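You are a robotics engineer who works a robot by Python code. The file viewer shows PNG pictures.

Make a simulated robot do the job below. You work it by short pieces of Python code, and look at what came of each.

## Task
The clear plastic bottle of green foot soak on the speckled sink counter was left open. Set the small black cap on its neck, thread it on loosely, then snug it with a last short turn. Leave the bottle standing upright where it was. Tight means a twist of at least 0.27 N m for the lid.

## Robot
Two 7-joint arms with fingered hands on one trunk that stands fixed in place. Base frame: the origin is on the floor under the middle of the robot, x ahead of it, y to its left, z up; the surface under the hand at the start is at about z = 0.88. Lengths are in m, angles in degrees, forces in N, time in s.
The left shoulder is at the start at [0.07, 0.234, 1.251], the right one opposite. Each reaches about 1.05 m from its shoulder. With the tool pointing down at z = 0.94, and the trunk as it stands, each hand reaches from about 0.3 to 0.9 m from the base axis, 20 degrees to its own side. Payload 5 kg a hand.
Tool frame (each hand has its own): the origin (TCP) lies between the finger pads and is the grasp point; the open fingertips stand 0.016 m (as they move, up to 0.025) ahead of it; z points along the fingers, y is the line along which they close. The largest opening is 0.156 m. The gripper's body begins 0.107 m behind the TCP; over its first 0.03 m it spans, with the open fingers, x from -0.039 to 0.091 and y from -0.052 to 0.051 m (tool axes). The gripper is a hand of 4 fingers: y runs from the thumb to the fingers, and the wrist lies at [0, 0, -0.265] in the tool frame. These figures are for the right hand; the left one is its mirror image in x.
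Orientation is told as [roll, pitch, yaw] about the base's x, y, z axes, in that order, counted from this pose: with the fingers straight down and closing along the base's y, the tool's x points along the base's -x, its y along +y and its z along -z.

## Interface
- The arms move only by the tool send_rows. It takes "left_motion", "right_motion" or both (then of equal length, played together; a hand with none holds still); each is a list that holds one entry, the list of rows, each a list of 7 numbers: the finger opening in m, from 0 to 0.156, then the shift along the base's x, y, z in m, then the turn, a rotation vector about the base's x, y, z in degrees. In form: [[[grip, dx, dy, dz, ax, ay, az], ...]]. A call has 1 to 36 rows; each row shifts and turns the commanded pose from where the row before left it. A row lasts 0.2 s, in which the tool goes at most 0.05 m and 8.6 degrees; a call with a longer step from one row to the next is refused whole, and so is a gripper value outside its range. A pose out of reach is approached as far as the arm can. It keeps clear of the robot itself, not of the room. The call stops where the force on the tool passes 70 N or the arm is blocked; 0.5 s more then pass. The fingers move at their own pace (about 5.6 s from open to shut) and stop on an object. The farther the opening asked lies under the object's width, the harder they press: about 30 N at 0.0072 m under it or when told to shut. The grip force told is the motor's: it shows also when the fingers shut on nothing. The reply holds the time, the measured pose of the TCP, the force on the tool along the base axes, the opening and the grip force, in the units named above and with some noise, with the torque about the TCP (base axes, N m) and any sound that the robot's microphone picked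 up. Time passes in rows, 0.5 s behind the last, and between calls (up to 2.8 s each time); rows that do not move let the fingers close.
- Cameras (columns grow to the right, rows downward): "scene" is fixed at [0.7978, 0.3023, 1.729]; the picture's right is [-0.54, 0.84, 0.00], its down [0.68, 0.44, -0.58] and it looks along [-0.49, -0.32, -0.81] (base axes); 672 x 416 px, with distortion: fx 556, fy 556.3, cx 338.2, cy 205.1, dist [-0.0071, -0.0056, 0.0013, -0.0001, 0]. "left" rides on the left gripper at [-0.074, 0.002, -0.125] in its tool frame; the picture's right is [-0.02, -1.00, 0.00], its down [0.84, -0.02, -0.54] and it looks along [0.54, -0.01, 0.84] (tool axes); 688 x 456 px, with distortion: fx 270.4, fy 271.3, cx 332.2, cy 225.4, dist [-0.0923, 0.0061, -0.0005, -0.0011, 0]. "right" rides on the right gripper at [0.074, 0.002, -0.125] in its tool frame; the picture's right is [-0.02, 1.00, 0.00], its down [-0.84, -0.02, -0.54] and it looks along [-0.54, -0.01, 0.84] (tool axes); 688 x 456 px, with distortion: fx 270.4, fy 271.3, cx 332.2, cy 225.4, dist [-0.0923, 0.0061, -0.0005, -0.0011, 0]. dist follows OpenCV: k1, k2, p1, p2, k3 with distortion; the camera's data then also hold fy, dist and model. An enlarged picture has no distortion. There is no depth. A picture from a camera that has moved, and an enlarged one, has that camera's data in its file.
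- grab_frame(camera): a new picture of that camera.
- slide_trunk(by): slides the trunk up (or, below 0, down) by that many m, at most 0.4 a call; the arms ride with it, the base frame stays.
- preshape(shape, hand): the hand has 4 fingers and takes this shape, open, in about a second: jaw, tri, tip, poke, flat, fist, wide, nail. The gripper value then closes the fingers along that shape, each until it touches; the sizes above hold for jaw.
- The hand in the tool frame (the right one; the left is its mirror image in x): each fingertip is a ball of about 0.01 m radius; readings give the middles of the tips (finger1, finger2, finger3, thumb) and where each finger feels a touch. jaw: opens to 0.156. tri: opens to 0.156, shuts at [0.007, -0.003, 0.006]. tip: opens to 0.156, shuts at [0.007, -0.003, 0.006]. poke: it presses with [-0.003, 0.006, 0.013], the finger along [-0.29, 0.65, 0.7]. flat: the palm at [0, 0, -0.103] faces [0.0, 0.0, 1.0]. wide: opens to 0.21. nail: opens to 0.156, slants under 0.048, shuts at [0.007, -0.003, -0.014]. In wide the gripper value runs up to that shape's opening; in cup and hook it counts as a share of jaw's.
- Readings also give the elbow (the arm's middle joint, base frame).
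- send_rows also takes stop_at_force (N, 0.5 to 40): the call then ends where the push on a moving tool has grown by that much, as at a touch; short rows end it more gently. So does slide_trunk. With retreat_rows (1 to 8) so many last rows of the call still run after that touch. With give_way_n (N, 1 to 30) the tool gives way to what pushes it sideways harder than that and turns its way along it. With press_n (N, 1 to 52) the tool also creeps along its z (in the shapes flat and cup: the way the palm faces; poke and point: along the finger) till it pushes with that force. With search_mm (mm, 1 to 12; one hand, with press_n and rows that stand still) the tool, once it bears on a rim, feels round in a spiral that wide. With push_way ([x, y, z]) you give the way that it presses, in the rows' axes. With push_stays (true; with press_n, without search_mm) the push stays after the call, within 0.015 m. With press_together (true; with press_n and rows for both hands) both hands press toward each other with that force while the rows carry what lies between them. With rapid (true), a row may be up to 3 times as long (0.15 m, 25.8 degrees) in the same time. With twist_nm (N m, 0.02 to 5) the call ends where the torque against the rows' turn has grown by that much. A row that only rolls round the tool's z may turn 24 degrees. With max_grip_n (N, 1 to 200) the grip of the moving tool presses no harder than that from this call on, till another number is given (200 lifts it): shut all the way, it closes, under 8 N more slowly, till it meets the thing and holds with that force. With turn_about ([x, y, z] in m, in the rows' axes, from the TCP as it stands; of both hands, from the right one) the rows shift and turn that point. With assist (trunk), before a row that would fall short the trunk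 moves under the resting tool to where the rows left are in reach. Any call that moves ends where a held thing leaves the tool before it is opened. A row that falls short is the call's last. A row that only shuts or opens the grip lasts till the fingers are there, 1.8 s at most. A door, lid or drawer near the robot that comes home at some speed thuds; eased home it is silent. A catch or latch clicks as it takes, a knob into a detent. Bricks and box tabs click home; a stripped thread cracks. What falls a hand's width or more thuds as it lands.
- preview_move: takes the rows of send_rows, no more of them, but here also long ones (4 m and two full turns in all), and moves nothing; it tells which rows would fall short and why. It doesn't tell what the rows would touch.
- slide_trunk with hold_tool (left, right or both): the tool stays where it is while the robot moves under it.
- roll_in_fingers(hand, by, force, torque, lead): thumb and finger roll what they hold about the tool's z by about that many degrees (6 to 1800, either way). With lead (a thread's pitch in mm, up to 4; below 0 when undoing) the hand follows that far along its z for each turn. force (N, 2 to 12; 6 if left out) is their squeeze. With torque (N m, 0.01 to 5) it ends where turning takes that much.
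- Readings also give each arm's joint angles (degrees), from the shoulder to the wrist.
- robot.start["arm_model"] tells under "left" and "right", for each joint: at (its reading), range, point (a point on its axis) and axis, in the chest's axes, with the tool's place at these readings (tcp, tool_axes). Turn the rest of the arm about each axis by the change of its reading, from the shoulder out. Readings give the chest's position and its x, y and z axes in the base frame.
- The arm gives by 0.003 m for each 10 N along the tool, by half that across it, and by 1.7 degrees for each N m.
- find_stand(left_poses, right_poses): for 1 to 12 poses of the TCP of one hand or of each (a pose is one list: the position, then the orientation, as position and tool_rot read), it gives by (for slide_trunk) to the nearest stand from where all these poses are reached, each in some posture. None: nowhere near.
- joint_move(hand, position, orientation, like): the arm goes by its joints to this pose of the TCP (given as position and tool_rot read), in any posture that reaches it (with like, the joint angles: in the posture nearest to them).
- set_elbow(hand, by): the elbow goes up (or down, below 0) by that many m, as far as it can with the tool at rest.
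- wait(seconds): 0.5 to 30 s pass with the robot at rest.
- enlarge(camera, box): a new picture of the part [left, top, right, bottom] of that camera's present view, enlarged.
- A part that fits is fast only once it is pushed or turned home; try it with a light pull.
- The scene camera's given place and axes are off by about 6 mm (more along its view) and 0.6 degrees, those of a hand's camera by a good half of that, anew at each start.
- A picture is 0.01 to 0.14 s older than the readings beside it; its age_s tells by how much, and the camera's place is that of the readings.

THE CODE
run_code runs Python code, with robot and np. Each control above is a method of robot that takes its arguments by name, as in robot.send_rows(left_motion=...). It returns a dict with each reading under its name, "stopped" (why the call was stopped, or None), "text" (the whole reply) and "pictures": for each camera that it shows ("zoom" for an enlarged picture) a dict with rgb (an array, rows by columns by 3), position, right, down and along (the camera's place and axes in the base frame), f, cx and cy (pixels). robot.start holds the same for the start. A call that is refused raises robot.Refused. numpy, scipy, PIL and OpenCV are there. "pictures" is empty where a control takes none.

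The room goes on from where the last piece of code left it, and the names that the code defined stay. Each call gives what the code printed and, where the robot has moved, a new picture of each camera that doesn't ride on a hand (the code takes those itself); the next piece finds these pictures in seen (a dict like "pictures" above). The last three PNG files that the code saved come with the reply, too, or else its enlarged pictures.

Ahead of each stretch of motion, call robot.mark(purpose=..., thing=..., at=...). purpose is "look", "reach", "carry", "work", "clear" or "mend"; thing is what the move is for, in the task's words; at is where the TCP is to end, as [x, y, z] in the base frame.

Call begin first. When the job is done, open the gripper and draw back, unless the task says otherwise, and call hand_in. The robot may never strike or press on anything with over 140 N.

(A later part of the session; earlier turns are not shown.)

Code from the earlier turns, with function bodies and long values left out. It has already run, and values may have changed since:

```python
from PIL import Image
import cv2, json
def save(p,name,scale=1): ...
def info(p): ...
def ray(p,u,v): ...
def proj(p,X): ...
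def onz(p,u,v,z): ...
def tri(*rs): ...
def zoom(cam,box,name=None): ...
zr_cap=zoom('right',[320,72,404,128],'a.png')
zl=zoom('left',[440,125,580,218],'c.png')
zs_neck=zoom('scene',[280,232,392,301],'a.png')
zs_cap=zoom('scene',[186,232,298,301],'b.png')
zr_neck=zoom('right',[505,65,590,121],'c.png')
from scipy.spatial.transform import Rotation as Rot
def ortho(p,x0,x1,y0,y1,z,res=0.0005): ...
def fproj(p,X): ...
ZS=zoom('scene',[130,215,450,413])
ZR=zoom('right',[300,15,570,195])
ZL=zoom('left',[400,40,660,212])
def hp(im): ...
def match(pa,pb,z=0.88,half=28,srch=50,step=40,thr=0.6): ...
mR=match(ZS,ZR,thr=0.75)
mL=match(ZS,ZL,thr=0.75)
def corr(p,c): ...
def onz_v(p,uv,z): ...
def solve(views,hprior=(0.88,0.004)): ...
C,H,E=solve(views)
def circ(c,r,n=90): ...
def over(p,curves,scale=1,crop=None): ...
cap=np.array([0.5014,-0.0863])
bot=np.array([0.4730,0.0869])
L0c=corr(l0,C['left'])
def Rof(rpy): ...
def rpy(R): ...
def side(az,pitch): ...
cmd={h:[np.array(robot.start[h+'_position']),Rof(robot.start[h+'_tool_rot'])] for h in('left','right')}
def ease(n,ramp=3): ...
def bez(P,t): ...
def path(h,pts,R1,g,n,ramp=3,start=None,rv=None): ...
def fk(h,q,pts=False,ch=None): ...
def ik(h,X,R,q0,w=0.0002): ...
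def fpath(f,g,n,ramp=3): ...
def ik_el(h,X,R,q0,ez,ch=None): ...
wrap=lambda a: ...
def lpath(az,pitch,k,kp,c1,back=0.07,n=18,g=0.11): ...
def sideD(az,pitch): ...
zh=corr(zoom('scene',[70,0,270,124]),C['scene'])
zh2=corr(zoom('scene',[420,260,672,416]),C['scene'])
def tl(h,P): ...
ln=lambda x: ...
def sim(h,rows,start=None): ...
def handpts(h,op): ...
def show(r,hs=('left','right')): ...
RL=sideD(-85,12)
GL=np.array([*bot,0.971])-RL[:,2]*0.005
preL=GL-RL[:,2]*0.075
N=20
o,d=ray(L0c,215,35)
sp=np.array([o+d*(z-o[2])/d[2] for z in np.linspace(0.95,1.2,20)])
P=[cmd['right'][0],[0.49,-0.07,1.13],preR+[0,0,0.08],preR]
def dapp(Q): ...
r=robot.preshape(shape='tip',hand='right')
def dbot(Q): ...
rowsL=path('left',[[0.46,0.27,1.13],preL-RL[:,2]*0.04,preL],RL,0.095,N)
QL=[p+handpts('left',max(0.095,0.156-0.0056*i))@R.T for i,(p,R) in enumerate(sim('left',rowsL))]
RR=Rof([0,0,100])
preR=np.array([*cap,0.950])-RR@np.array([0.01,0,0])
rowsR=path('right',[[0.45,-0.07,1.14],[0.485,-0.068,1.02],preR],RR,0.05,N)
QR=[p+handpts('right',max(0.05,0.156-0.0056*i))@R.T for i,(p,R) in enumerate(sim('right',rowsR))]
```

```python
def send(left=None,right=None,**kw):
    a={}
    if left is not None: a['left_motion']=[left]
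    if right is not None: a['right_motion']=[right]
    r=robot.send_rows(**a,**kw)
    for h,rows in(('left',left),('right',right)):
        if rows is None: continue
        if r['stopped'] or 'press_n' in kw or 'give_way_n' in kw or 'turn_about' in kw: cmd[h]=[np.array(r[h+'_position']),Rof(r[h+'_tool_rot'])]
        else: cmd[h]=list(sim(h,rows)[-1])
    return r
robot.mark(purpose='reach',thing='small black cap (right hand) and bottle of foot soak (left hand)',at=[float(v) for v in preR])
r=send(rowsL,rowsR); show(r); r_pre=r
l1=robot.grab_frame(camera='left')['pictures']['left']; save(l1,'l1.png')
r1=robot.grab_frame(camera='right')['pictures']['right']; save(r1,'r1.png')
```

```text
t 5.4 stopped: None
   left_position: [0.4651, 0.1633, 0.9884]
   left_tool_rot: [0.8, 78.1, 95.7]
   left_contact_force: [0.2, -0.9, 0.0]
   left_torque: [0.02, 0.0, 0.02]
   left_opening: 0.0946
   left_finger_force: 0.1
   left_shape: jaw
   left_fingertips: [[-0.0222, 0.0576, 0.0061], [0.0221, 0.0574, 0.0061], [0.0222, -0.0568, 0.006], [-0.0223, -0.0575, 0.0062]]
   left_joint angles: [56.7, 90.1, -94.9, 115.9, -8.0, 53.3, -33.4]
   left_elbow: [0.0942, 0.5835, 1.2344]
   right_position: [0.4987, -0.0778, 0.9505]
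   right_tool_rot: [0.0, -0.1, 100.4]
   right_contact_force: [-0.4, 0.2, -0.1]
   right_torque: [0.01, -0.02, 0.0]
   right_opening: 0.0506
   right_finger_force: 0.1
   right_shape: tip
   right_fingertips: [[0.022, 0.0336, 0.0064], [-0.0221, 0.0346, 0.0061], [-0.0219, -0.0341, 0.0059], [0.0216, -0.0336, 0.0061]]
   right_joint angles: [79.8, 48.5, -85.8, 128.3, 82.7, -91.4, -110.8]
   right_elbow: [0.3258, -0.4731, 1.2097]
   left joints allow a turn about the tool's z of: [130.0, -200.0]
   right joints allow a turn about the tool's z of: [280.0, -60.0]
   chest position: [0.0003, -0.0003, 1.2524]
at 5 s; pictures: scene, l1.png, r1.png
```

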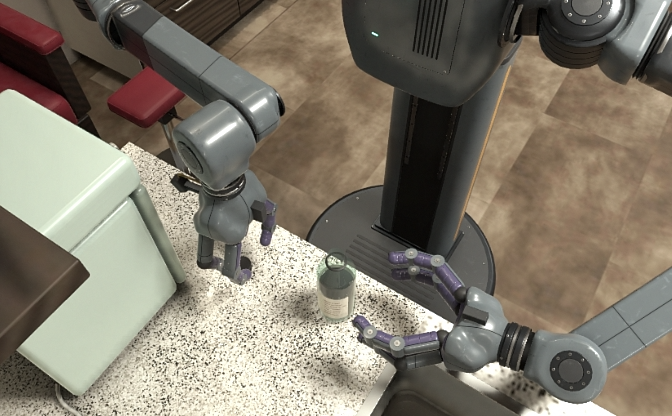

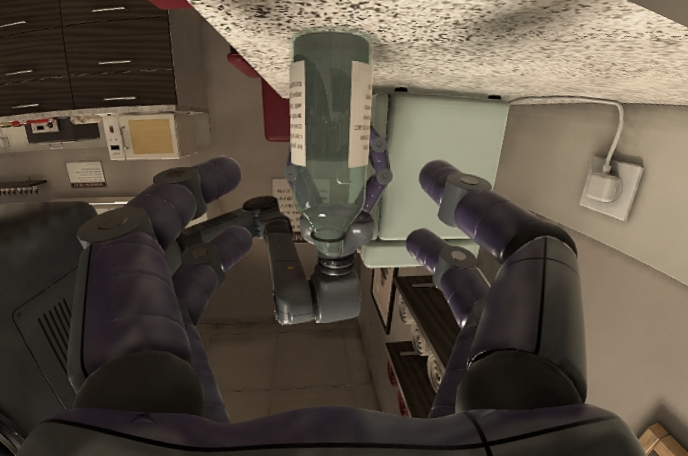

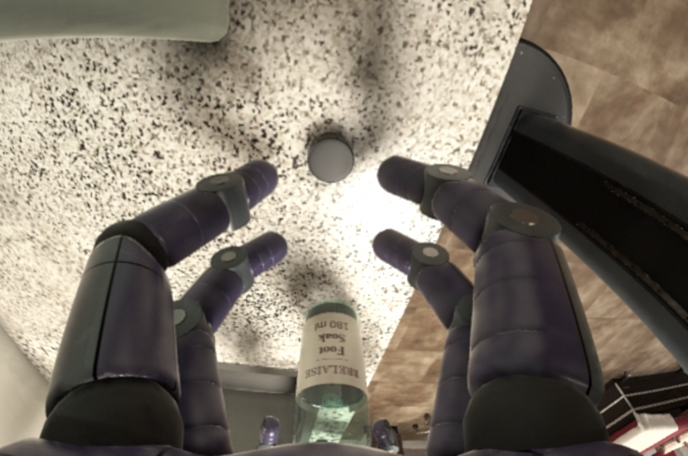

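```python
ZR1=zoom('right',[20,0,400,252]); zr1c=zoom('right',[240,100,430,226]); zl1=zoom('left',[150,20,520,265])
mR1=match(ZS,ZR1,thr=0.75,step=30); print(len(mR1))
views=[('right',ZR,mR),('left',ZL,mL),('right',ZR1,mR1)]
C,H,E=solve(views)
print(np.round(np.array(E)*1000,1))
capt,e=tri(ray(corr(zs_cap,C['scene']),334,193.5),ray(corr(zr_cap,C['right']+E[0]),324,237),ray(corr(zl,C['left']+E[1]),571,189)); print(capt,e)
ring,e=tri(ray(corr(zs_neck,C['scene']),337,177),ray(corr(zr_neck,C['right']+E[0]),322,255)); print(ring,e)
cc=[circ(capt,0.0153),circ([*capt[:2],H],0.0153)]
Rm=Rof(r['right_tool_rot']); tips=np.array(r['right_position'])+np.array(r['right_fingertips'])@Rm.T
def ball(p,c,rad=0.01):
    d=c-np.array(p['position']); d/=np.linalg.norm(d); u=np.cross(d,[0.3,0.1,1]); u/=np.linalg.norm(u); v=np.cross(d,u); t=np.linspace(0,2*np.pi,50)
    return c+rad*(np.outer(np.cos(t),u)+np.outer(np.sin(t),v))
pz=corr(zr1c,C['right']+E[2])
Image.fromarray(over(pz,cc+[ball(pz,t) for t in tips],2)).save('a3.png')
bc=[circ(ring,0.0156),circ(ring+[0,0,0.015],0.0125),circ(ring-[0,0,0.031],0.029),circ([*ring[:2],H+0.002],0.029)]
Image.fromarray(over(corr(zl1,C['left']),bc,2)).save('b3.png')
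```

```text
176
cost 10429.967112207152 1071 h 0.8992918309042297 sd 0.0019355154791307727
scene [-0.5   0.03 -0.46] [-11.7  -5.3  42.8]
right [-0.61 -0.25 -0.5 ] [ 4.2 -3.5  6.7]
left [-0.17  0.1  -0.18] [28.   5.2 13.4]
[[  9.7   7.5  -0.8   0.7  -2.9   3.9]
 [ -0.3   0.2  -0.3   0.9   0.2   0.1]
 [-10.7  -7.9  -0.   -0.6   2.8  -3.8]]
[ 0.49879855 -0.08910106  0.91369978] [0.0003, 0.0003, 0.0004]
[0.47082168 0.074349   1.04162164] [0.0005, 0.0005]
at 5 s; pictures: a3.png, b3.png
```

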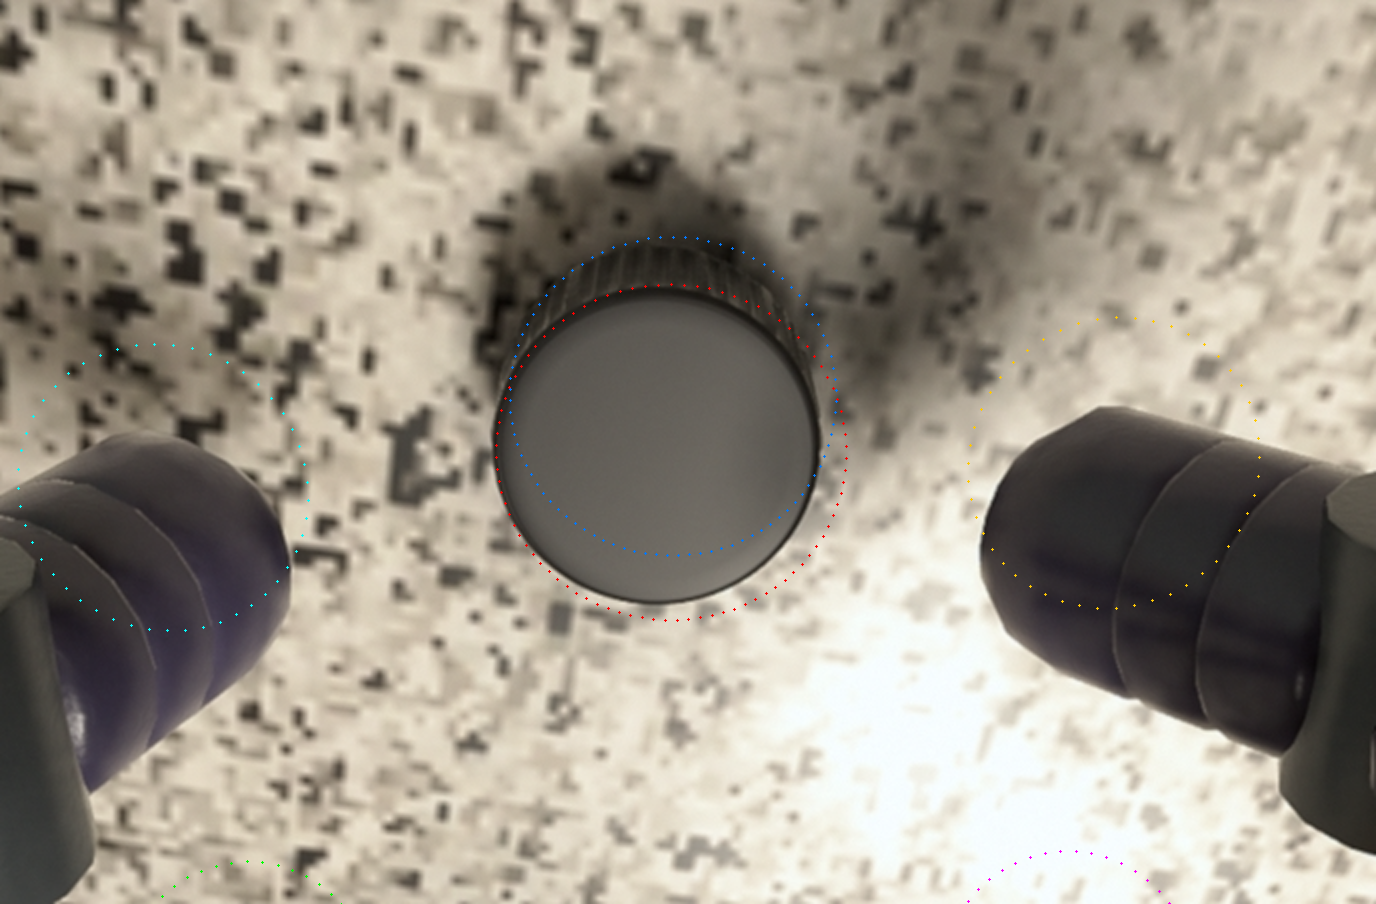

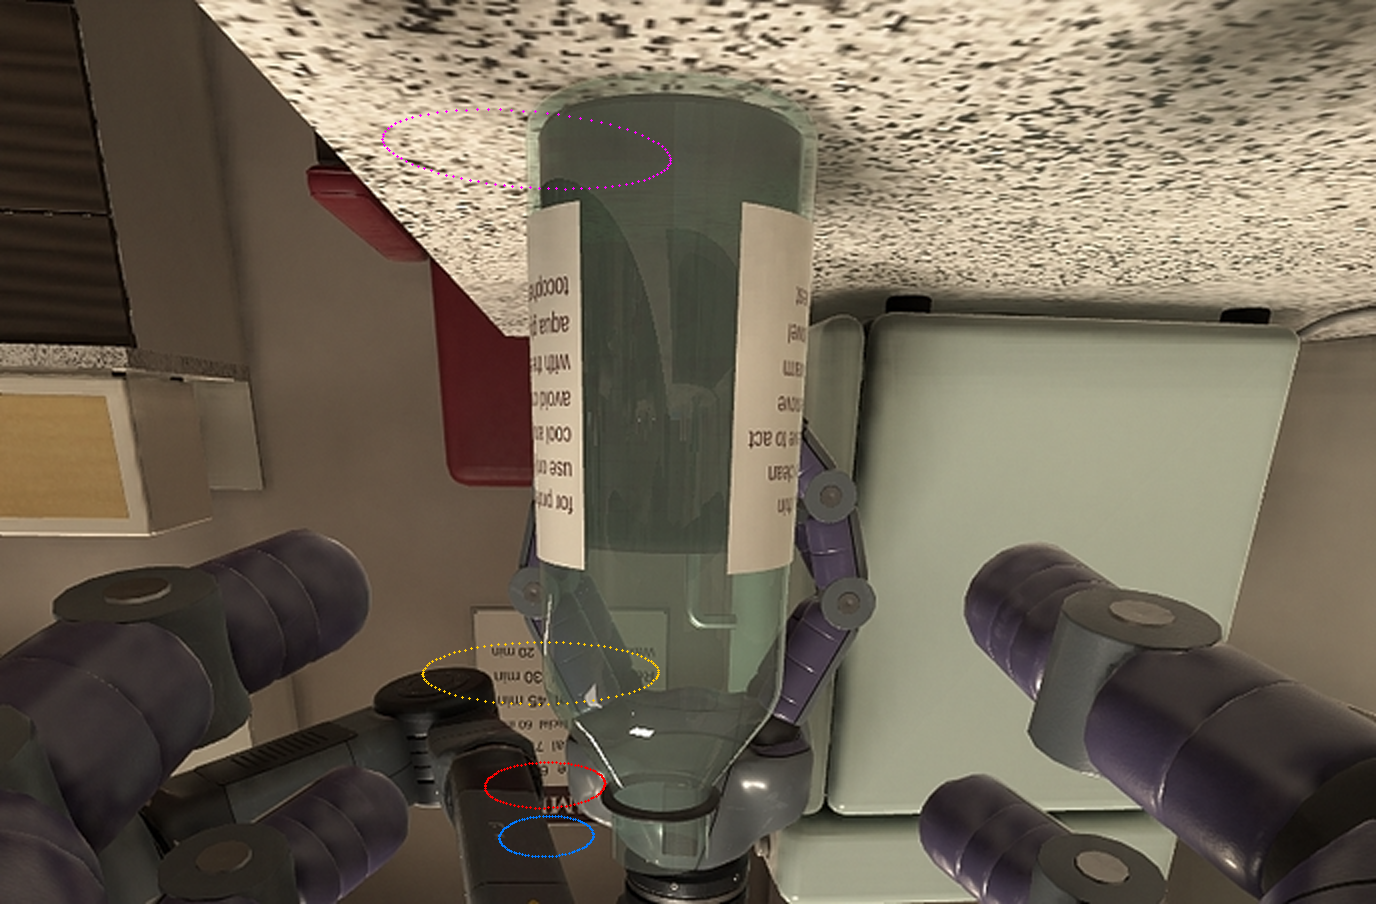

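```python
def clean(m,pb,pa=None,tol=0.0004):
    ks=list(m); ua=np.array([m[k][0] for k in ks]); ub=np.array([m[k][1] for k in ks])
    A=onz_v(pa or ZS,ua,0.88)[:,:2]*1000; B=onz_v(pb,ub,0.88)[:,:2]*1000
    Hm,inl=cv2.findHomography(A,B,cv2.RANSAC,tol*1000)
    e=np.linalg.norm(cv2.perspectiveTransform(A[None],Hm)[0]-B,axis=1); print(len(ks),inl.sum(),np.median(e).round(3),np.sort(e)[-5:].round(1))
    return {k:m[k] for k,i in zip(ks,inl[:,0]) if i}
views=[(c,p,clean(m,p)) for c,p,m in views]
C,H,E=solve(views)
print(np.round(np.array(E)*1000,1))
def report():
    global capt,ring
    capt,e=tri(ray(corr(zs_cap,C['scene']),334,193.5),ray(corr(zr_cap,C['right']+E[0]),324,237),ray(corr(zl,C['left']+E[1]),571,189),ray(corr(zr1c,C['right']+E[2]),328,222)); print(capt,e)
    ring,e=tri(ray(corr(zs_neck,C['scene']),337,177),ray(corr(zr_neck,C['right']+E[0]),322,255)); print(ring,e)
report()
cc=[circ(capt,0.0153),circ([*capt[:2],H],0.0153)]
pz=corr(zr1c,C['right']+E[2])
Image.fromarray(over(pz,cc+[ball(pz,t) for t in tips],2)).save('a3.png')
bc=[circ(ring,0.0156),circ(ring+[0,0,0.015],0.0125),circ(ring-[0,0,0.031],0.029),circ([*ring[:2],H+0.002],0.029)]
pl=corr(zl1,C['left']); tipsL=np.array(r['left_position'])+np.array(r['left_fingertips'])@Rof(r['left_tool_rot']).T
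Image.fromarray(over(pl,bc+[ball(pl,t) for t in tipsL],2)).save('b3.png')
```

```text
156 152 0.028 [ 0.4 14.8 21.3 22.  25.6]
185 185 0.02 [0.1 0.1 0.1 0.1 0.2]
176 122 0.069 [41.1 41.6 42.5 46.8 48.9]
cost 25.08145507652111 955 h 0.8815880976167392 sd 0.0019342940167776093
scene [-0.35 -0.09 -0.02] [ 1.3  1.8 -8.7]
right [-0.02  0.26 -0.06] [ 0.3 -2.3  0.8]
left [-0.21  0.09  0.19] [-0.  -0.6 -4.3]
[[ 0.1  0.1 -0.8 -0.  -0.1  0.1]
 [-0.3  0.1  0.3 -0.  -0.  -0. ]
 [-0.1  0.3  0.7  0.   0.1 -0.1]]
[ 0.50039931 -0.0895965   0.89638944] [0.0004, 0.0004, 0.0005, 0.0005]
[0.47156465 0.08698233 1.03290605] [0.0001, 0.0001]
at 5 s; pictures: a3.png, b3.png
```

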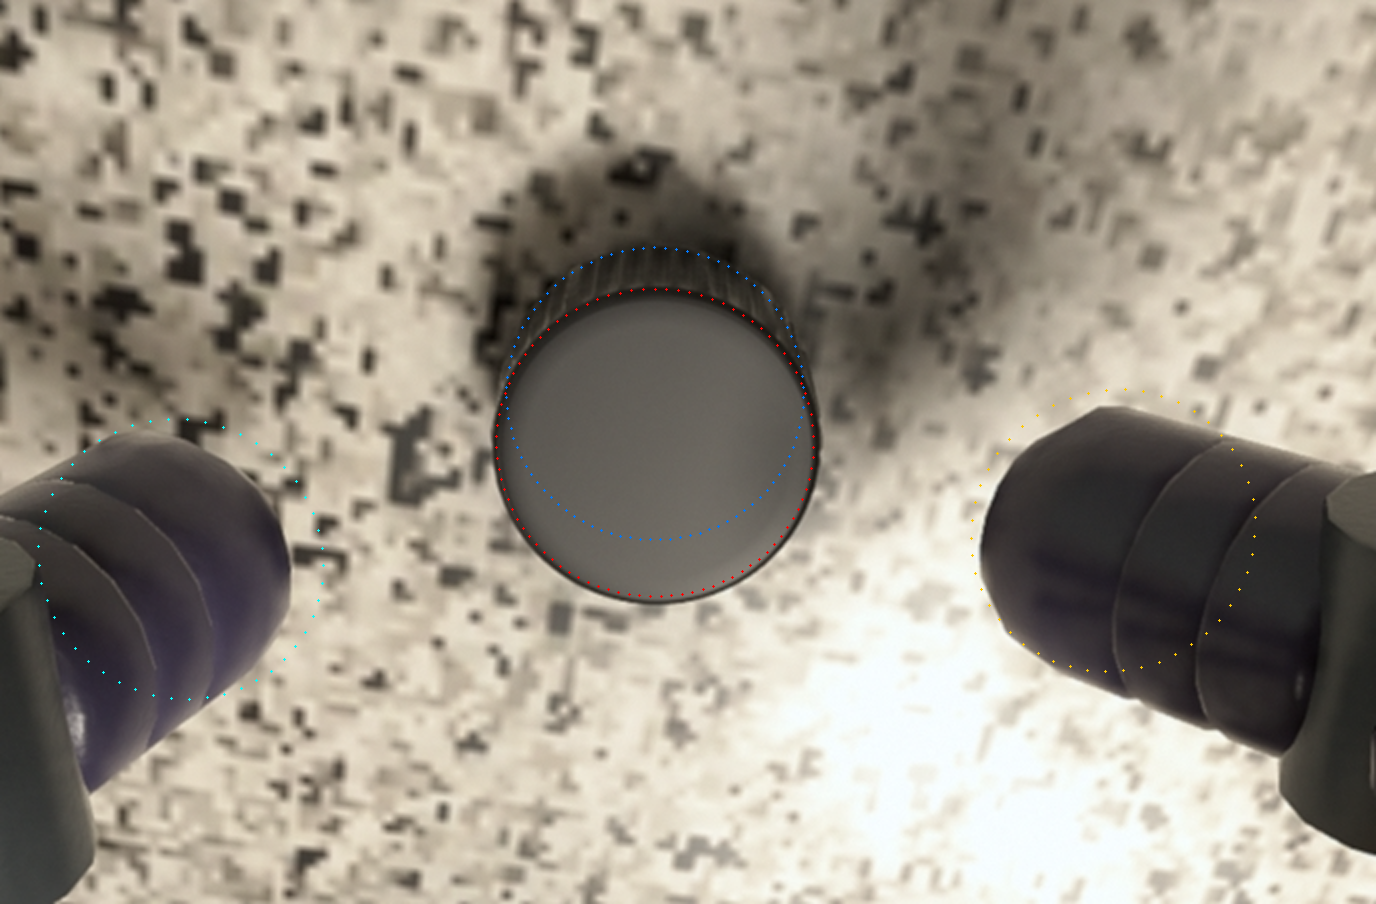

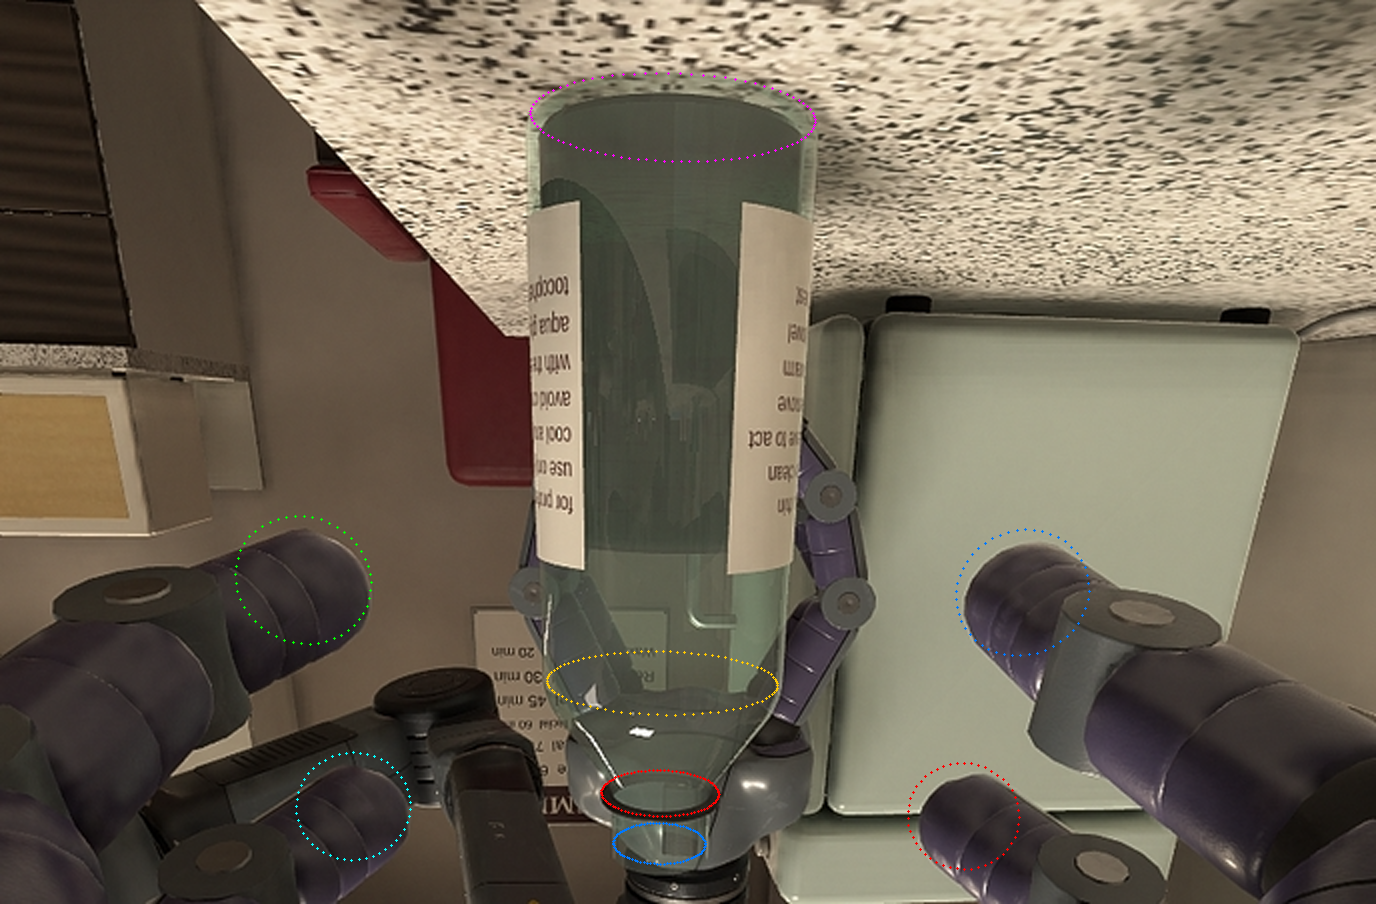

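```python
cap=capt[:2].copy(); bot=ring[:2].copy()
offL=np.array(r['left_position'])-cmd['left'][0]; offR=np.array(r['right_position'])-cmd['right'][0]; print(offL,offR)
GL=np.array([*bot,0.965])-RL[:,2]*0.0055
PIN=np.array([0.022,0,0.006])
GR=np.array([*cap,H+0.0195])-RR@np.array([0.022,0,0])
robot.mark(purpose='reach',thing='small black cap (right hand) and bottle of foot soak (left hand)',at=[float(v) for v in GR])
rowsL=path('left',[GL-0.6*offL],RL,[0.095]*4+[0.076]*4,8)
rowsR=path('right',[GR+[0,0,0.025],GR-0.6*offR],RR,0.044,8)
r=send(rowsL,rowsR); show(r)
l2=robot.grab_frame(camera='left')['pictures']['left']; save(l2,'l2.png')
zr2c=zoom('right',[240,130,430,256]); ZR2=zoom('right',[20,0,400,252])
Rm=Rof(r['right_tool_rot']); tips=np.array(r['right_position'])+np.array(r['right_fingertips'])@Rm.T; print(tips, (tips[0]+tips[3])/2)
pz=corr(zr2c,C['right']); Image.fromarray(over(pz,cc+[ball(pz,t) for t in tips],2)).save('a4.png')
```

```text
[-0.00107991 -0.00155404  0.00076706] [-0.00096352 -0.00134808  0.0005    ]
t 7.4 stopped: None
   left_position: [0.4726, 0.0932, 0.9657]
   left_tool_rot: [0.8, 78.1, 96.0]
   left_contact_force: [-0.5, 0.5, 0.5]
   left_torque: [-0.02, 0.03, 0.02]
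   left_opening: 0.0751
   left_finger_force: 0.0
   left_shape: jaw
   left_fingertips: [[-0.0219, 0.0471, 0.0053], [0.0218, 0.0469, 0.0063], [0.0224, -0.0482, 0.0054], [-0.0217, -0.0472, 0.0052]]
   left_joint angles: [54.3, 82.3, -94.6, 117.9, -7.5, 43.0, -34.6]
   left_elbow: [0.1335, 0.5782, 1.2014]
   right_position: [0.4977, -0.0675, 0.9003]
   right_tool_rot: [0.1, -0.1, 100.3]
   right_contact_force: [0.9, 0.4, 0.0]
   right_torque: [0.01, 0.05, 0.0]
   right_opening: 0.0439
   right_finger_force: 0.1
   right_shape: tip
   right_fingertips: [[0.0218, 0.0309, 0.006], [-0.0219, 0.0309, 0.0061], [-0.0213, -0.0305, 0.0062], [0.0221, -0.0317, 0.0051]]
   right_joint angles: [75.9, 46.8, -89.3, 126.6, 76.8, -88.0, -110.3]
   right_elbow: [0.3246, -0.4674, 1.1891]
   left joints allow a turn about the tool's z of: [140.0, -210.0]
   right joints allow a turn about the tool's z of: [290.0, -60.0]
   chest position: [0.0005, -0.0001, 1.2524]
[[ 0.47118372 -0.0944653   0.8943159 ]
 [ 0.46336987 -0.05146945  0.89429217]
 [ 0.52388737 -0.04108102  0.89408396]
 [ 0.53283026 -0.08356854  0.89510612]] [ 0.50200699 -0.08901692  0.89471101]
at 7 s; pictures: scene, l2.png, a4.png
```

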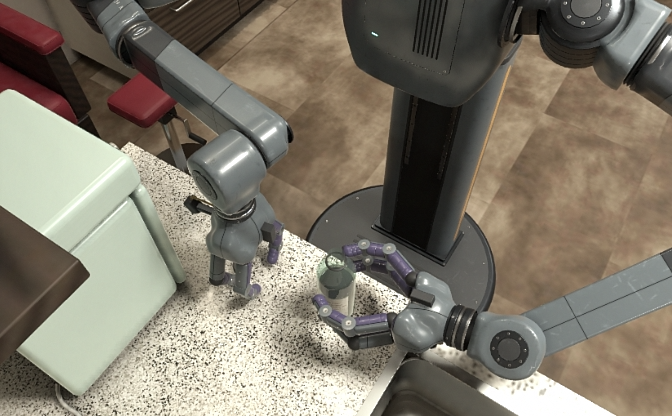

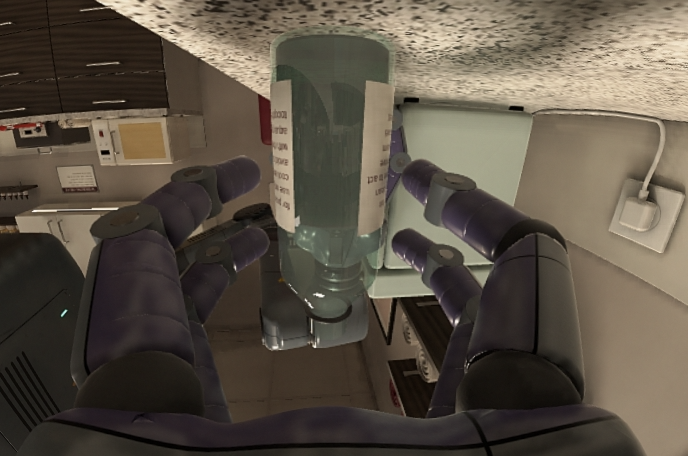

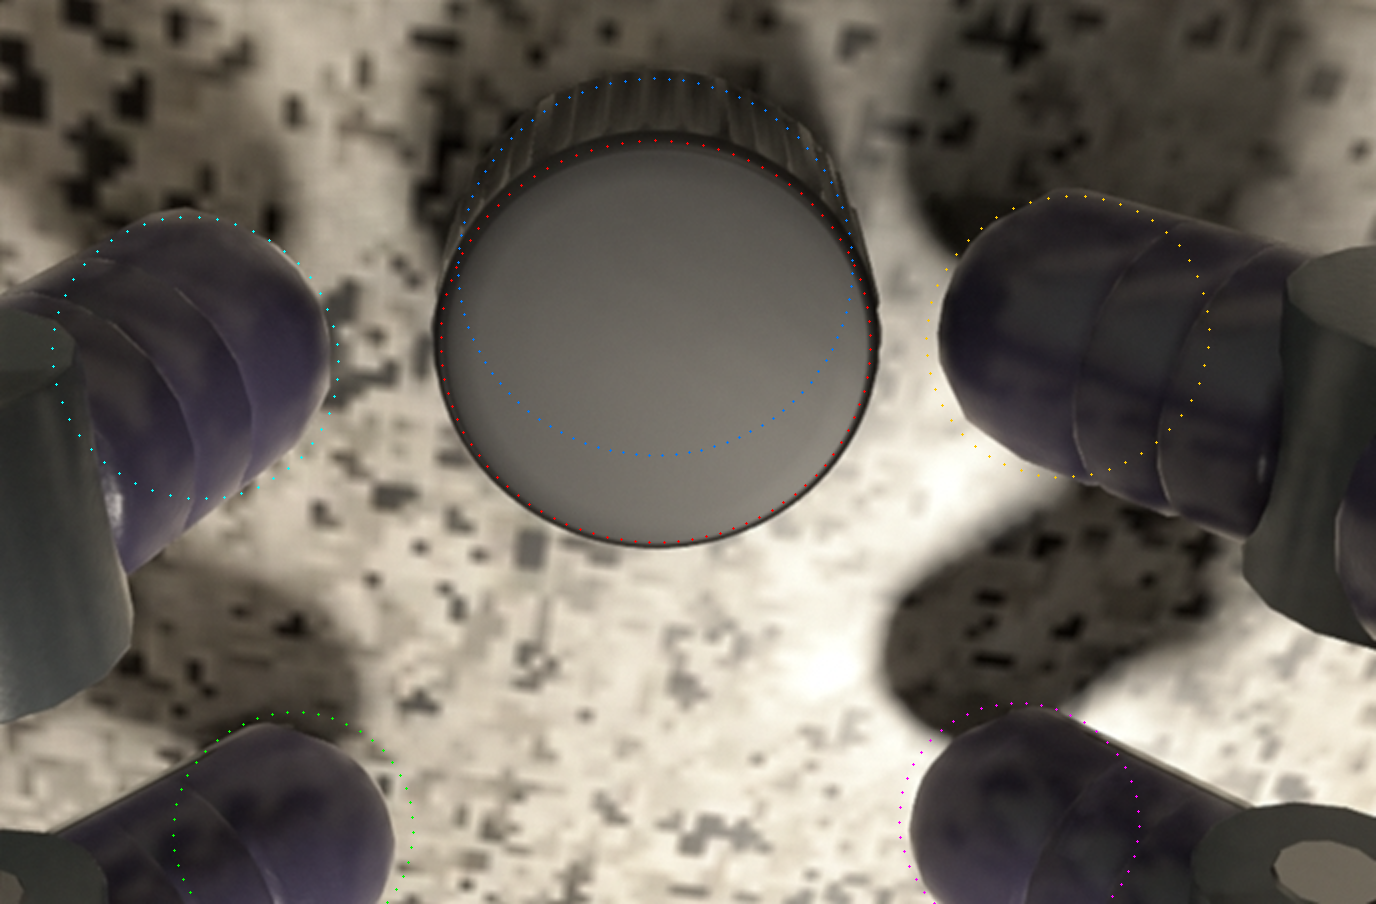

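```python
rows=[[0.044,-0.0007,-0.0002,-0.001,0,0,0]]*2+[[0.044,0,0,-0.0008,0,0,0]]*6
r=send(right=rows,stop_at_force=2.5); show(r,('right',))
zr3c=zoom('right',[240,130,430,256],'a5.png')
```

```text
t 9.2 stopped: stopped in row 7 (right hand): the force on the tool changed by as much as was asked; the commanded pose now lies on the row's line, as far along as the tool got
   right_position: [0.4952, -0.0682, 0.8964]
   right_tool_rot: [0.0, -0.1, 100.3]
   right_contact_force: [-0.2, -0.4, 1.2]
   right_torque: [0.02, 0.01, -0.02]
   right_opening: 0.0439
   right_finger_force: 0.1
   right_shape: tip
   right_fingertips: [[0.0218, 0.0309, 0.006], [-0.0219, 0.0309, 0.0061], [-0.0213, -0.0305, 0.0062], [0.0221, -0.0317, 0.0051]]
   right_touch: [[0.0235, 0.0305, 0.0175], -, -, -]
   right_joint angles: [75.6, 47.0, -89.6, 126.9, 76.2, -87.8, -110.1]
   right_elbow: [0.3235, -0.4684, 1.1867]
   right joints allow a turn about the tool's z of: [290.0, -60.0]
   chest position: [0.0004, -0.0001, 1.2524]
   stopped in row 7 (right hand): the force on the tool changed by as much as was asked; the commanded pose now lies on the row's line, as far along as the tool got
at 9 s; pictures: scene, a5.png
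```

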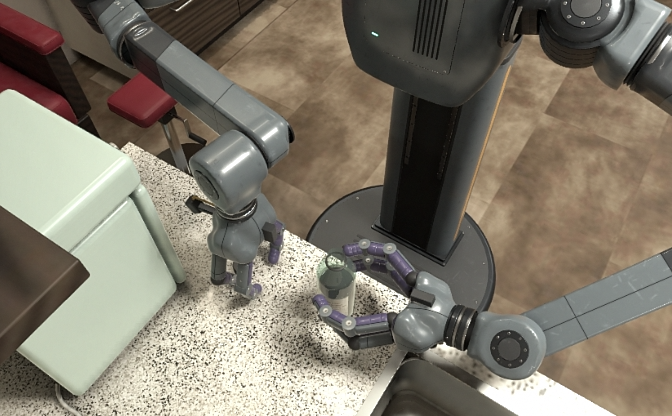

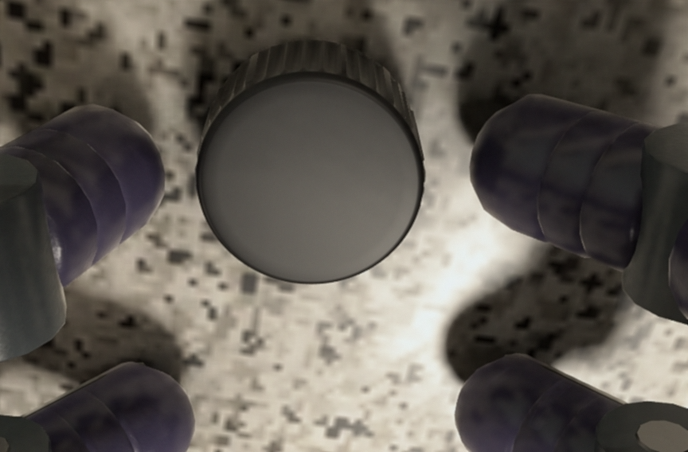

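```python
rowsR=[[0.0,0.0004,0,0.0006,0,0,0]]+[[0.0,0,0,0,0,0,0]]*3
rowsL=[[0.0,-0.001,-0.0003,0,0,0,0]]+[[0.0,0,0,0,0,0,0]]*3
r=send(rowsL,rowsR,max_grip_n=18); show(r); r_grip=r
zr4c=zoom('right',[240,130,430,256],'a6.png')
zl4=zoom('left',[100,10,590,360]); 
Image.fromarray(over(corr(zl4,C['left']),bc,2)).save('b6.png')
```

```text
t 10.5 stopped: None
   left_position: [0.4716, 0.0927, 0.9665]
   left_tool_rot: [0.8, 78.1, 96.2]
   left_contact_force: [0.1, 0.4, -0.2]
   left_mean force: [0.29, -0.16, 0.14]
   left_torque: [-0.04, -0.01, 0.04]
   left_opening: 0.0557
   left_finger_force: 18.0
   left_shape: jaw
   left_fingertips: [[-0.0215, 0.0351, 0.0067], [0.0219, 0.038, 0.0068], [0.0219, -0.0368, 0.0059], [-0.0223, -0.0384, 0.0062]]
   left_touch: [[-0.0222, 0.0279, 0.0085], [0.0222, 0.0311, 0.0038], [0.0214, -0.0288, 0.0054], [-0.0223, -0.0301, 0.0095]]
   left_joint angles: [54.2, 82.4, -94.6, 118.1, -7.5, 42.9, -34.6]
   left_elbow: [0.1314, 0.5788, 1.2037]
   right_position: [0.4958, -0.0701, 0.8982]
   right_tool_rot: [0.0, -0.1, 100.3]
   right_contact_force: [-0.5, -0.2, -0.4]
   right_mean force: [0.01, -0.34, 0.25]
   right_torque: [0.01, -0.03, -0.03]
   right_opening: 0.0248
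   right_finger_force: 0.1
   right_shape: tip
   right_fingertips: [[0.0231, 0.0259, 0.0053], [-0.0221, 0.0163, 0.0053], [-0.0212, -0.0185, 0.0058], [0.0216, -0.0238, 0.0075]]
   right_joint angles: [75.6, 47.1, -89.5, 126.9, 76.4, -87.8, -110.2]
   right_elbow: [0.3273, -0.4686, 1.1857]
   left joints allow a turn about the tool's z of: [140.0, -210.0]
   right joints allow a turn about the tool's z of: [290.0, -60.0]
   chest position: [0.0005, -0.0001, 1.2524]
at 10 s; pictures: scene, a6.png, b6.png
```

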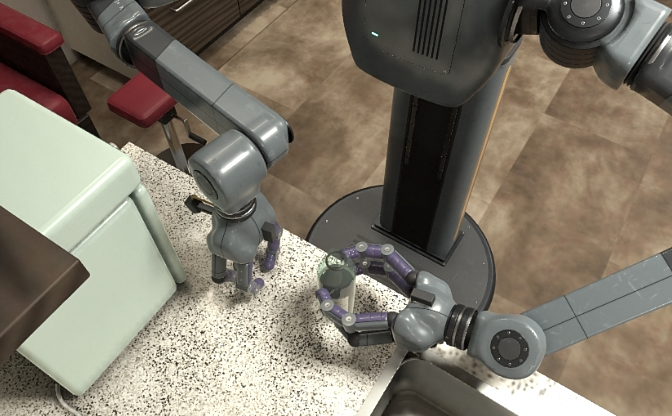

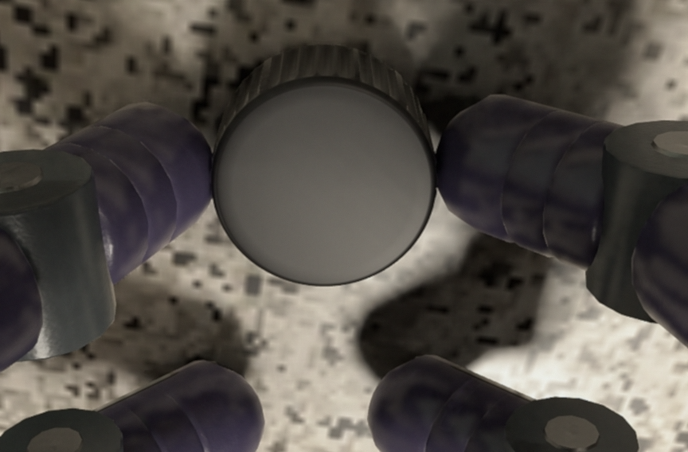

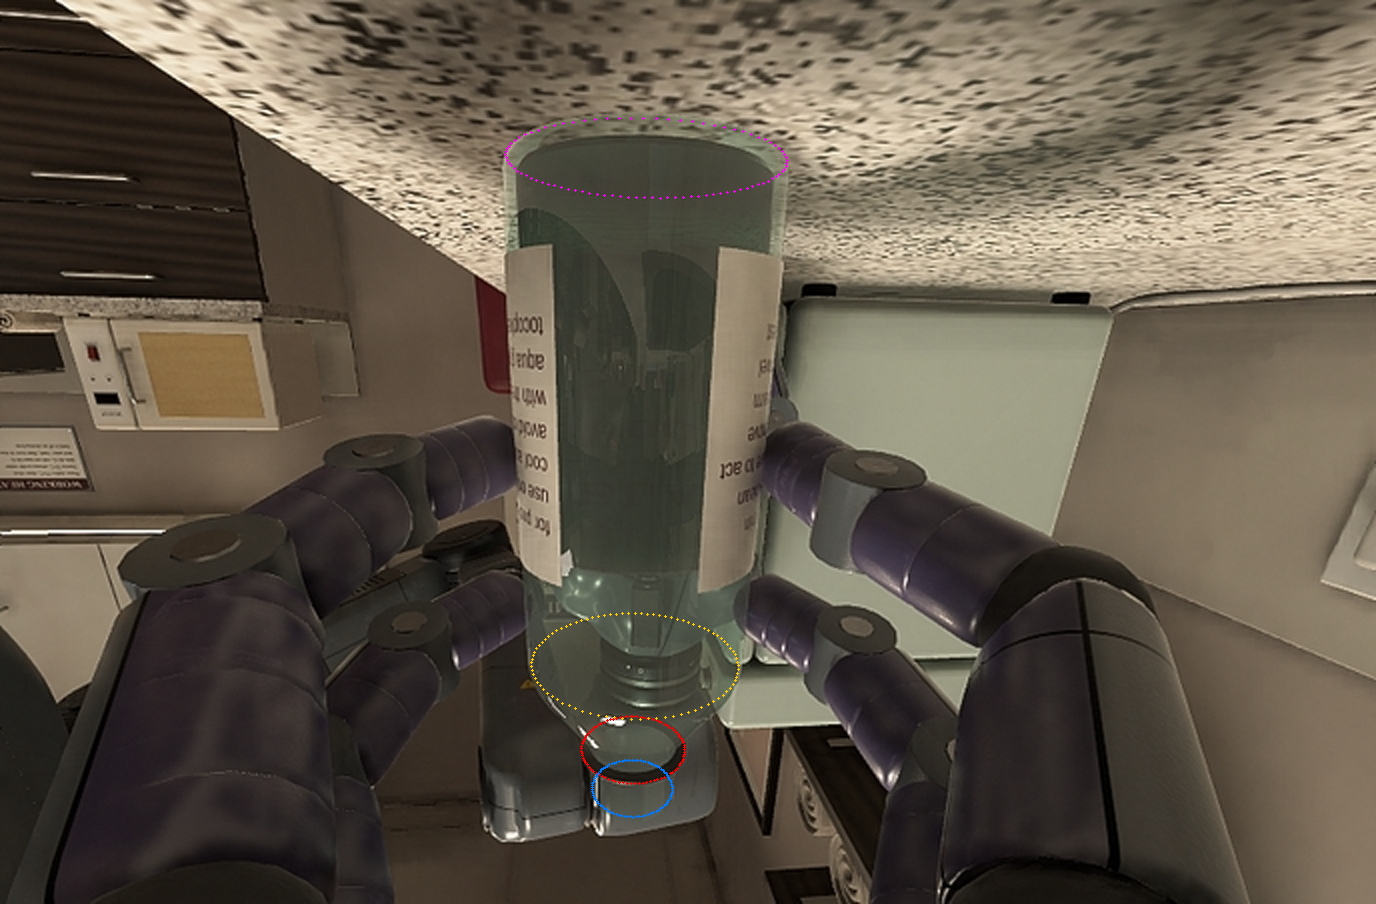

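```python
r=send(right=[[0.0,0,0,0,0,0,0]]*2); show(r,('right',))
zr5c=zoom('right',[240,130,430,256],'a7.png')
```

```text
t 11.4 stopped: None
   right_position: [0.4959, -0.07, 0.898]
   right_tool_rot: [0.1, -0.1, 100.3]
   right_contact_force: [0.4, -0.9, 0.2]
   right_mean force: [-0.09, -0.27, 0.14]
   right_torque: [-0.03, 0.01, -0.01]
   right_opening: 0.0177
   right_finger_force: 3.0
   right_shape: tip
   right_fingertips: [[0.0231, 0.0259, 0.0053], [-0.0217, 0.0062, 0.0067], [-0.0216, -0.0109, 0.0068], [0.0216, -0.0238, 0.0075]]
   right_joint angles: [75.6, 47.0, -89.5, 126.8, 76.3, -87.8, -110.2]
   right_elbow: [0.3239, -0.4669, 1.185]
   right joints allow a turn about the tool's z of: [290.0, -60.0]
   chest position: [0.0005, -0.0001, 1.2524]
at 11 s; pictures: scene, a7.png
```

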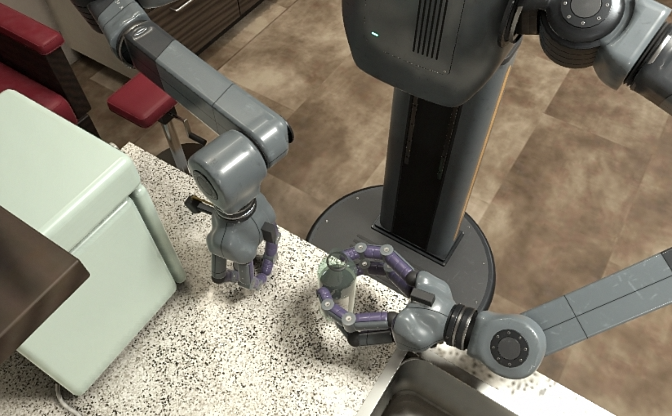

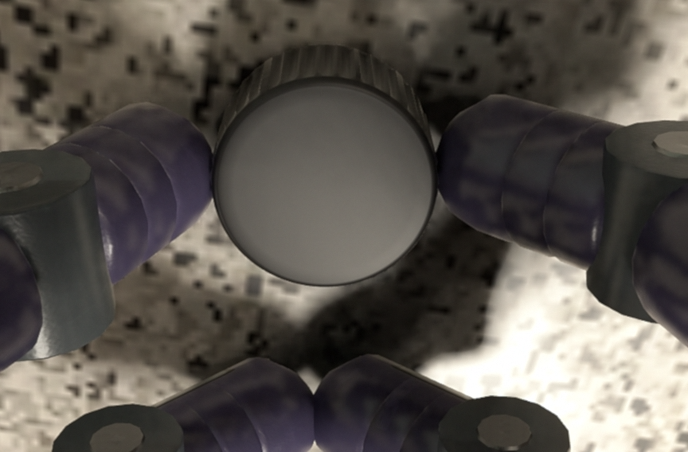

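```python
r=robot.wait(seconds=0.5); show(r,('right',))
zr5c=zoom('right',[240,130,430,256],'a8.png')
```

```text
t 11.9 stopped: None
   right_position: [0.4959, -0.07, 0.8982]
   right_tool_rot: [0.0, -0.1, 100.3]
   right_contact_force: [-0.1, -0.3, -0.3]
   right_mean force: [0.2, -0.03, 0.31]
   right_torque: [0.02, -0.01, -0.02]
   right_opening: 0.0145
   right_finger_force: 18.0
   right_shape: tip
   right_fingertips: [[0.0216, 0.0248, 0.0059], [-0.0217, 0.0062, 0.0067], [-0.0223, -0.0089, 0.0067], [0.022, -0.0223, 0.0065]]
   right_touch: [[0.0222, 0.0171, 0.0058], -, -, [0.0206, -0.0139, 0.0062]]
   right_joint angles: [75.6, 47.0, -89.5, 126.8, 76.4, -87.8, -110.2]
   right_elbow: [0.3264, -0.467, 1.1854]
   chest position: [0.0004, -0.0001, 1.2524]
at 12 s; pictures: scene, a8.png
```

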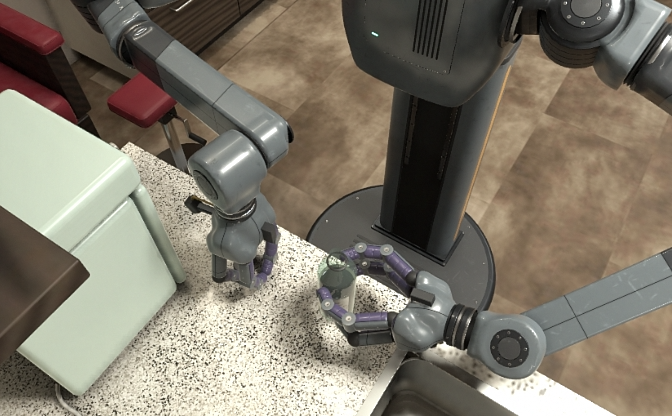

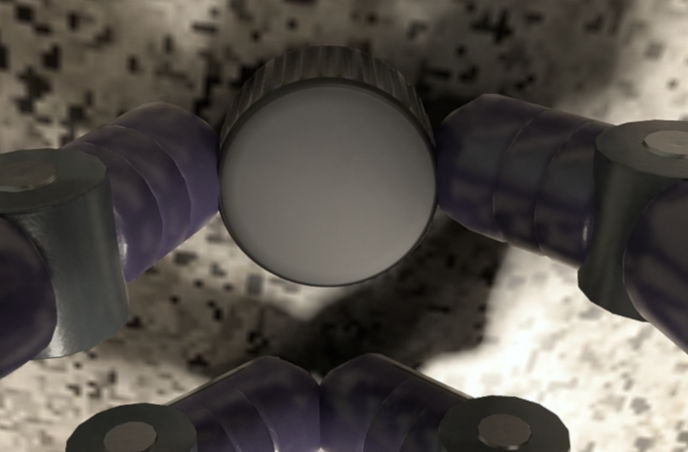

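```python
r_hold=r
CAPT=np.array([0.0214,0.0016,0.0177])   # cap's lower rim centre in the tool frame
neck=ring+[0,0,0.015]
R2=Rof([0,0,163]); hov=neck+[0,0,0.009]-R2@CAPT
cmd['right'][0]=np.array(r['right_position'])
p0=cmd['right'][0]
rows=path('right',[p0+[0,0,0.13],p0+[-0.005,0.01,0.22],hov+[0,-0.03,0.05],hov],R2,0.0,16,ramp=4)
tr=sim('right',rows)
low=np.array([[-0.032,0,0.012],[-0.022,0,0.018],[0.022,0.034,0.012],[0.022,-0.034,0.012],[-0.022,0.02,0.012],[-0.022,-0.02,0.012],[0.006,0,0.018],[0.022,0,0.018]])
print([round(float(dbot(p+low@R.T)),3) for p,R in tr]); print([round(float(dapp(p+handpts('right',0.03)@R.T)),3) for p,R in tr])
pv=robot.preview_move(right_motion=[rows+[[0,0,0,0,0,0,-20]]*16])['text']; print(pv)
```

```text
[0.098, 0.098, 0.097, 0.094, 0.089, 0.081, 0.067, 0.054, 0.044, 0.038, 0.037, 0.03, 0.023, 0.015, 0.008, 0.005]
[0.042, 0.038, 0.033, 0.027, 0.022, 0.023, 0.036, 0.055, 0.075, 0.097, 0.121, 0.144, 0.166, 0.181, 0.187, 0.188]
every row is in reach
right fingertips at the last pose, as now bent (base frame): [[0.482, 0.082, 1.068], [0.434, 0.081, 1.067], [0.428, 0.095, 1.067], [0.463, 0.125, 1.068]]
at 12 s; pictures: scene
```

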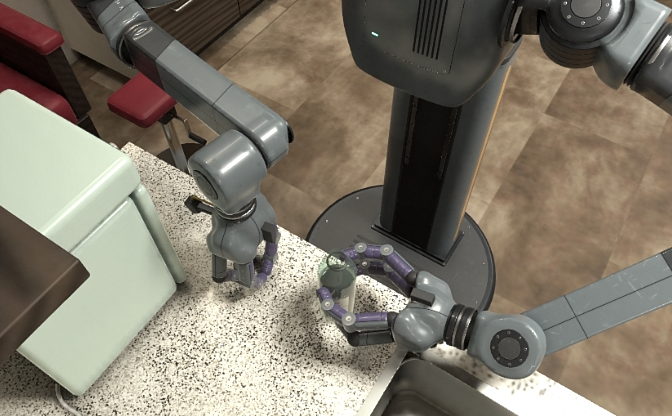

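```python
robot.mark(purpose='carry',thing='small black cap',at=[float(v) for v in hov-[0,0,0.016]])
r=send(right=rows); show(r); r_hov=r
def cappose(r): 
    R=Rof(r['right_tool_rot']); return np.array(r['right_position'])+R@CAPT
def look(r,tag,overlay=True):
    global vr,vl,vs
    cb=cappose(r); print('cap rim',cb.round(4),'neck',neck.round(4))
    vr=zoom('right',[240,130,430,256]); vl=zoom('left',[265,265,395,351]); vs=zoom('scene',[280,222,392,291])
    cv=[circ(ring,0.0156,50),circ(neck,0.0125,50),circ(cb,0.0156,50),circ(cb+[0,0,0.0148],0.0153,50)] if overlay else []
    Image.fromarray(over(corr(vr,C['right']),cv,2)).save(f'r_{tag}.png')
    im=over(corr(vl,C['left']),cv,2); Image.fromarray((255*(im/255.)**0.6).astype(np.uint8)[::-1,::-1]).save(f'l_{tag}.png')
    Image.fromarray(over(corr(vs,C['scene']),cv,2)).save(f's_{tag}.png')
look(r,'hov')
```

```text
t 15.6 stopped: None
   left_position: [0.4718, 0.0925, 0.9667]
   left_tool_rot: [0.7, 78.2, 96.0]
   left_contact_force: [0.0, -1.2, -0.3]
   left_torque: [0.0, -0.01, 0.03]
   left_opening: 0.0543
   left_finger_force: 18.1
   left_shape: jaw
   left_fingertips: [[-0.0215, 0.0352, 0.0058], [0.0221, 0.0353, 0.0063], [0.0219, -0.0351, 0.0058], [-0.022, -0.0362, 0.006]]
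   left_touch: [[-0.0218, 0.0276, 0.0068], [0.0218, 0.0291, 0.0029], [0.022, -0.0288, 0.0042], [-0.0222, -0.0294, 0.0081]]
   left_joint angles: [54.7, 82.7, -94.7, 118.4, -7.7, 42.9, -34.1]
   left_elbow: [0.1307, 0.5778, 1.1995]
   right_position: [0.4513, 0.0967, 1.0742]
   right_tool_rot: [0.1, 0.0, 162.7]
   right_contact_force: [0.8, 0.2, 1.1]
   right_torque: [0.03, 0.01, 0.02]
   right_opening: 0.0156
   right_finger_force: 17.5
   right_shape: tip
   right_fingertips: [[0.0223, 0.024, 0.0059], [-0.0214, 0.0052, 0.0062], [-0.0223, -0.0075, 0.0054], [0.0227, -0.0209, 0.0059]]
   right_touch: [[0.0207, 0.018, 0.0049], -, -, [0.0208, -0.0142, 0.0056]]
   right_joint angles: [89.9, 20.6, -77.5, 118.2, 96.0, -101.0, -154.4]
   right_elbow: [0.4088, -0.3258, 1.2557]
   right joints allow a turn about the tool's z of: [330.0, -10.0]
   chest position: [0.0005, 0.0009, 1.2474]
cap rim [0.4712 0.0888 1.0565] neck [0.4716 0.087  1.0479]
at 16 s; pictures: scene, r_hov.png, l_hov.png, s_hov.png
```

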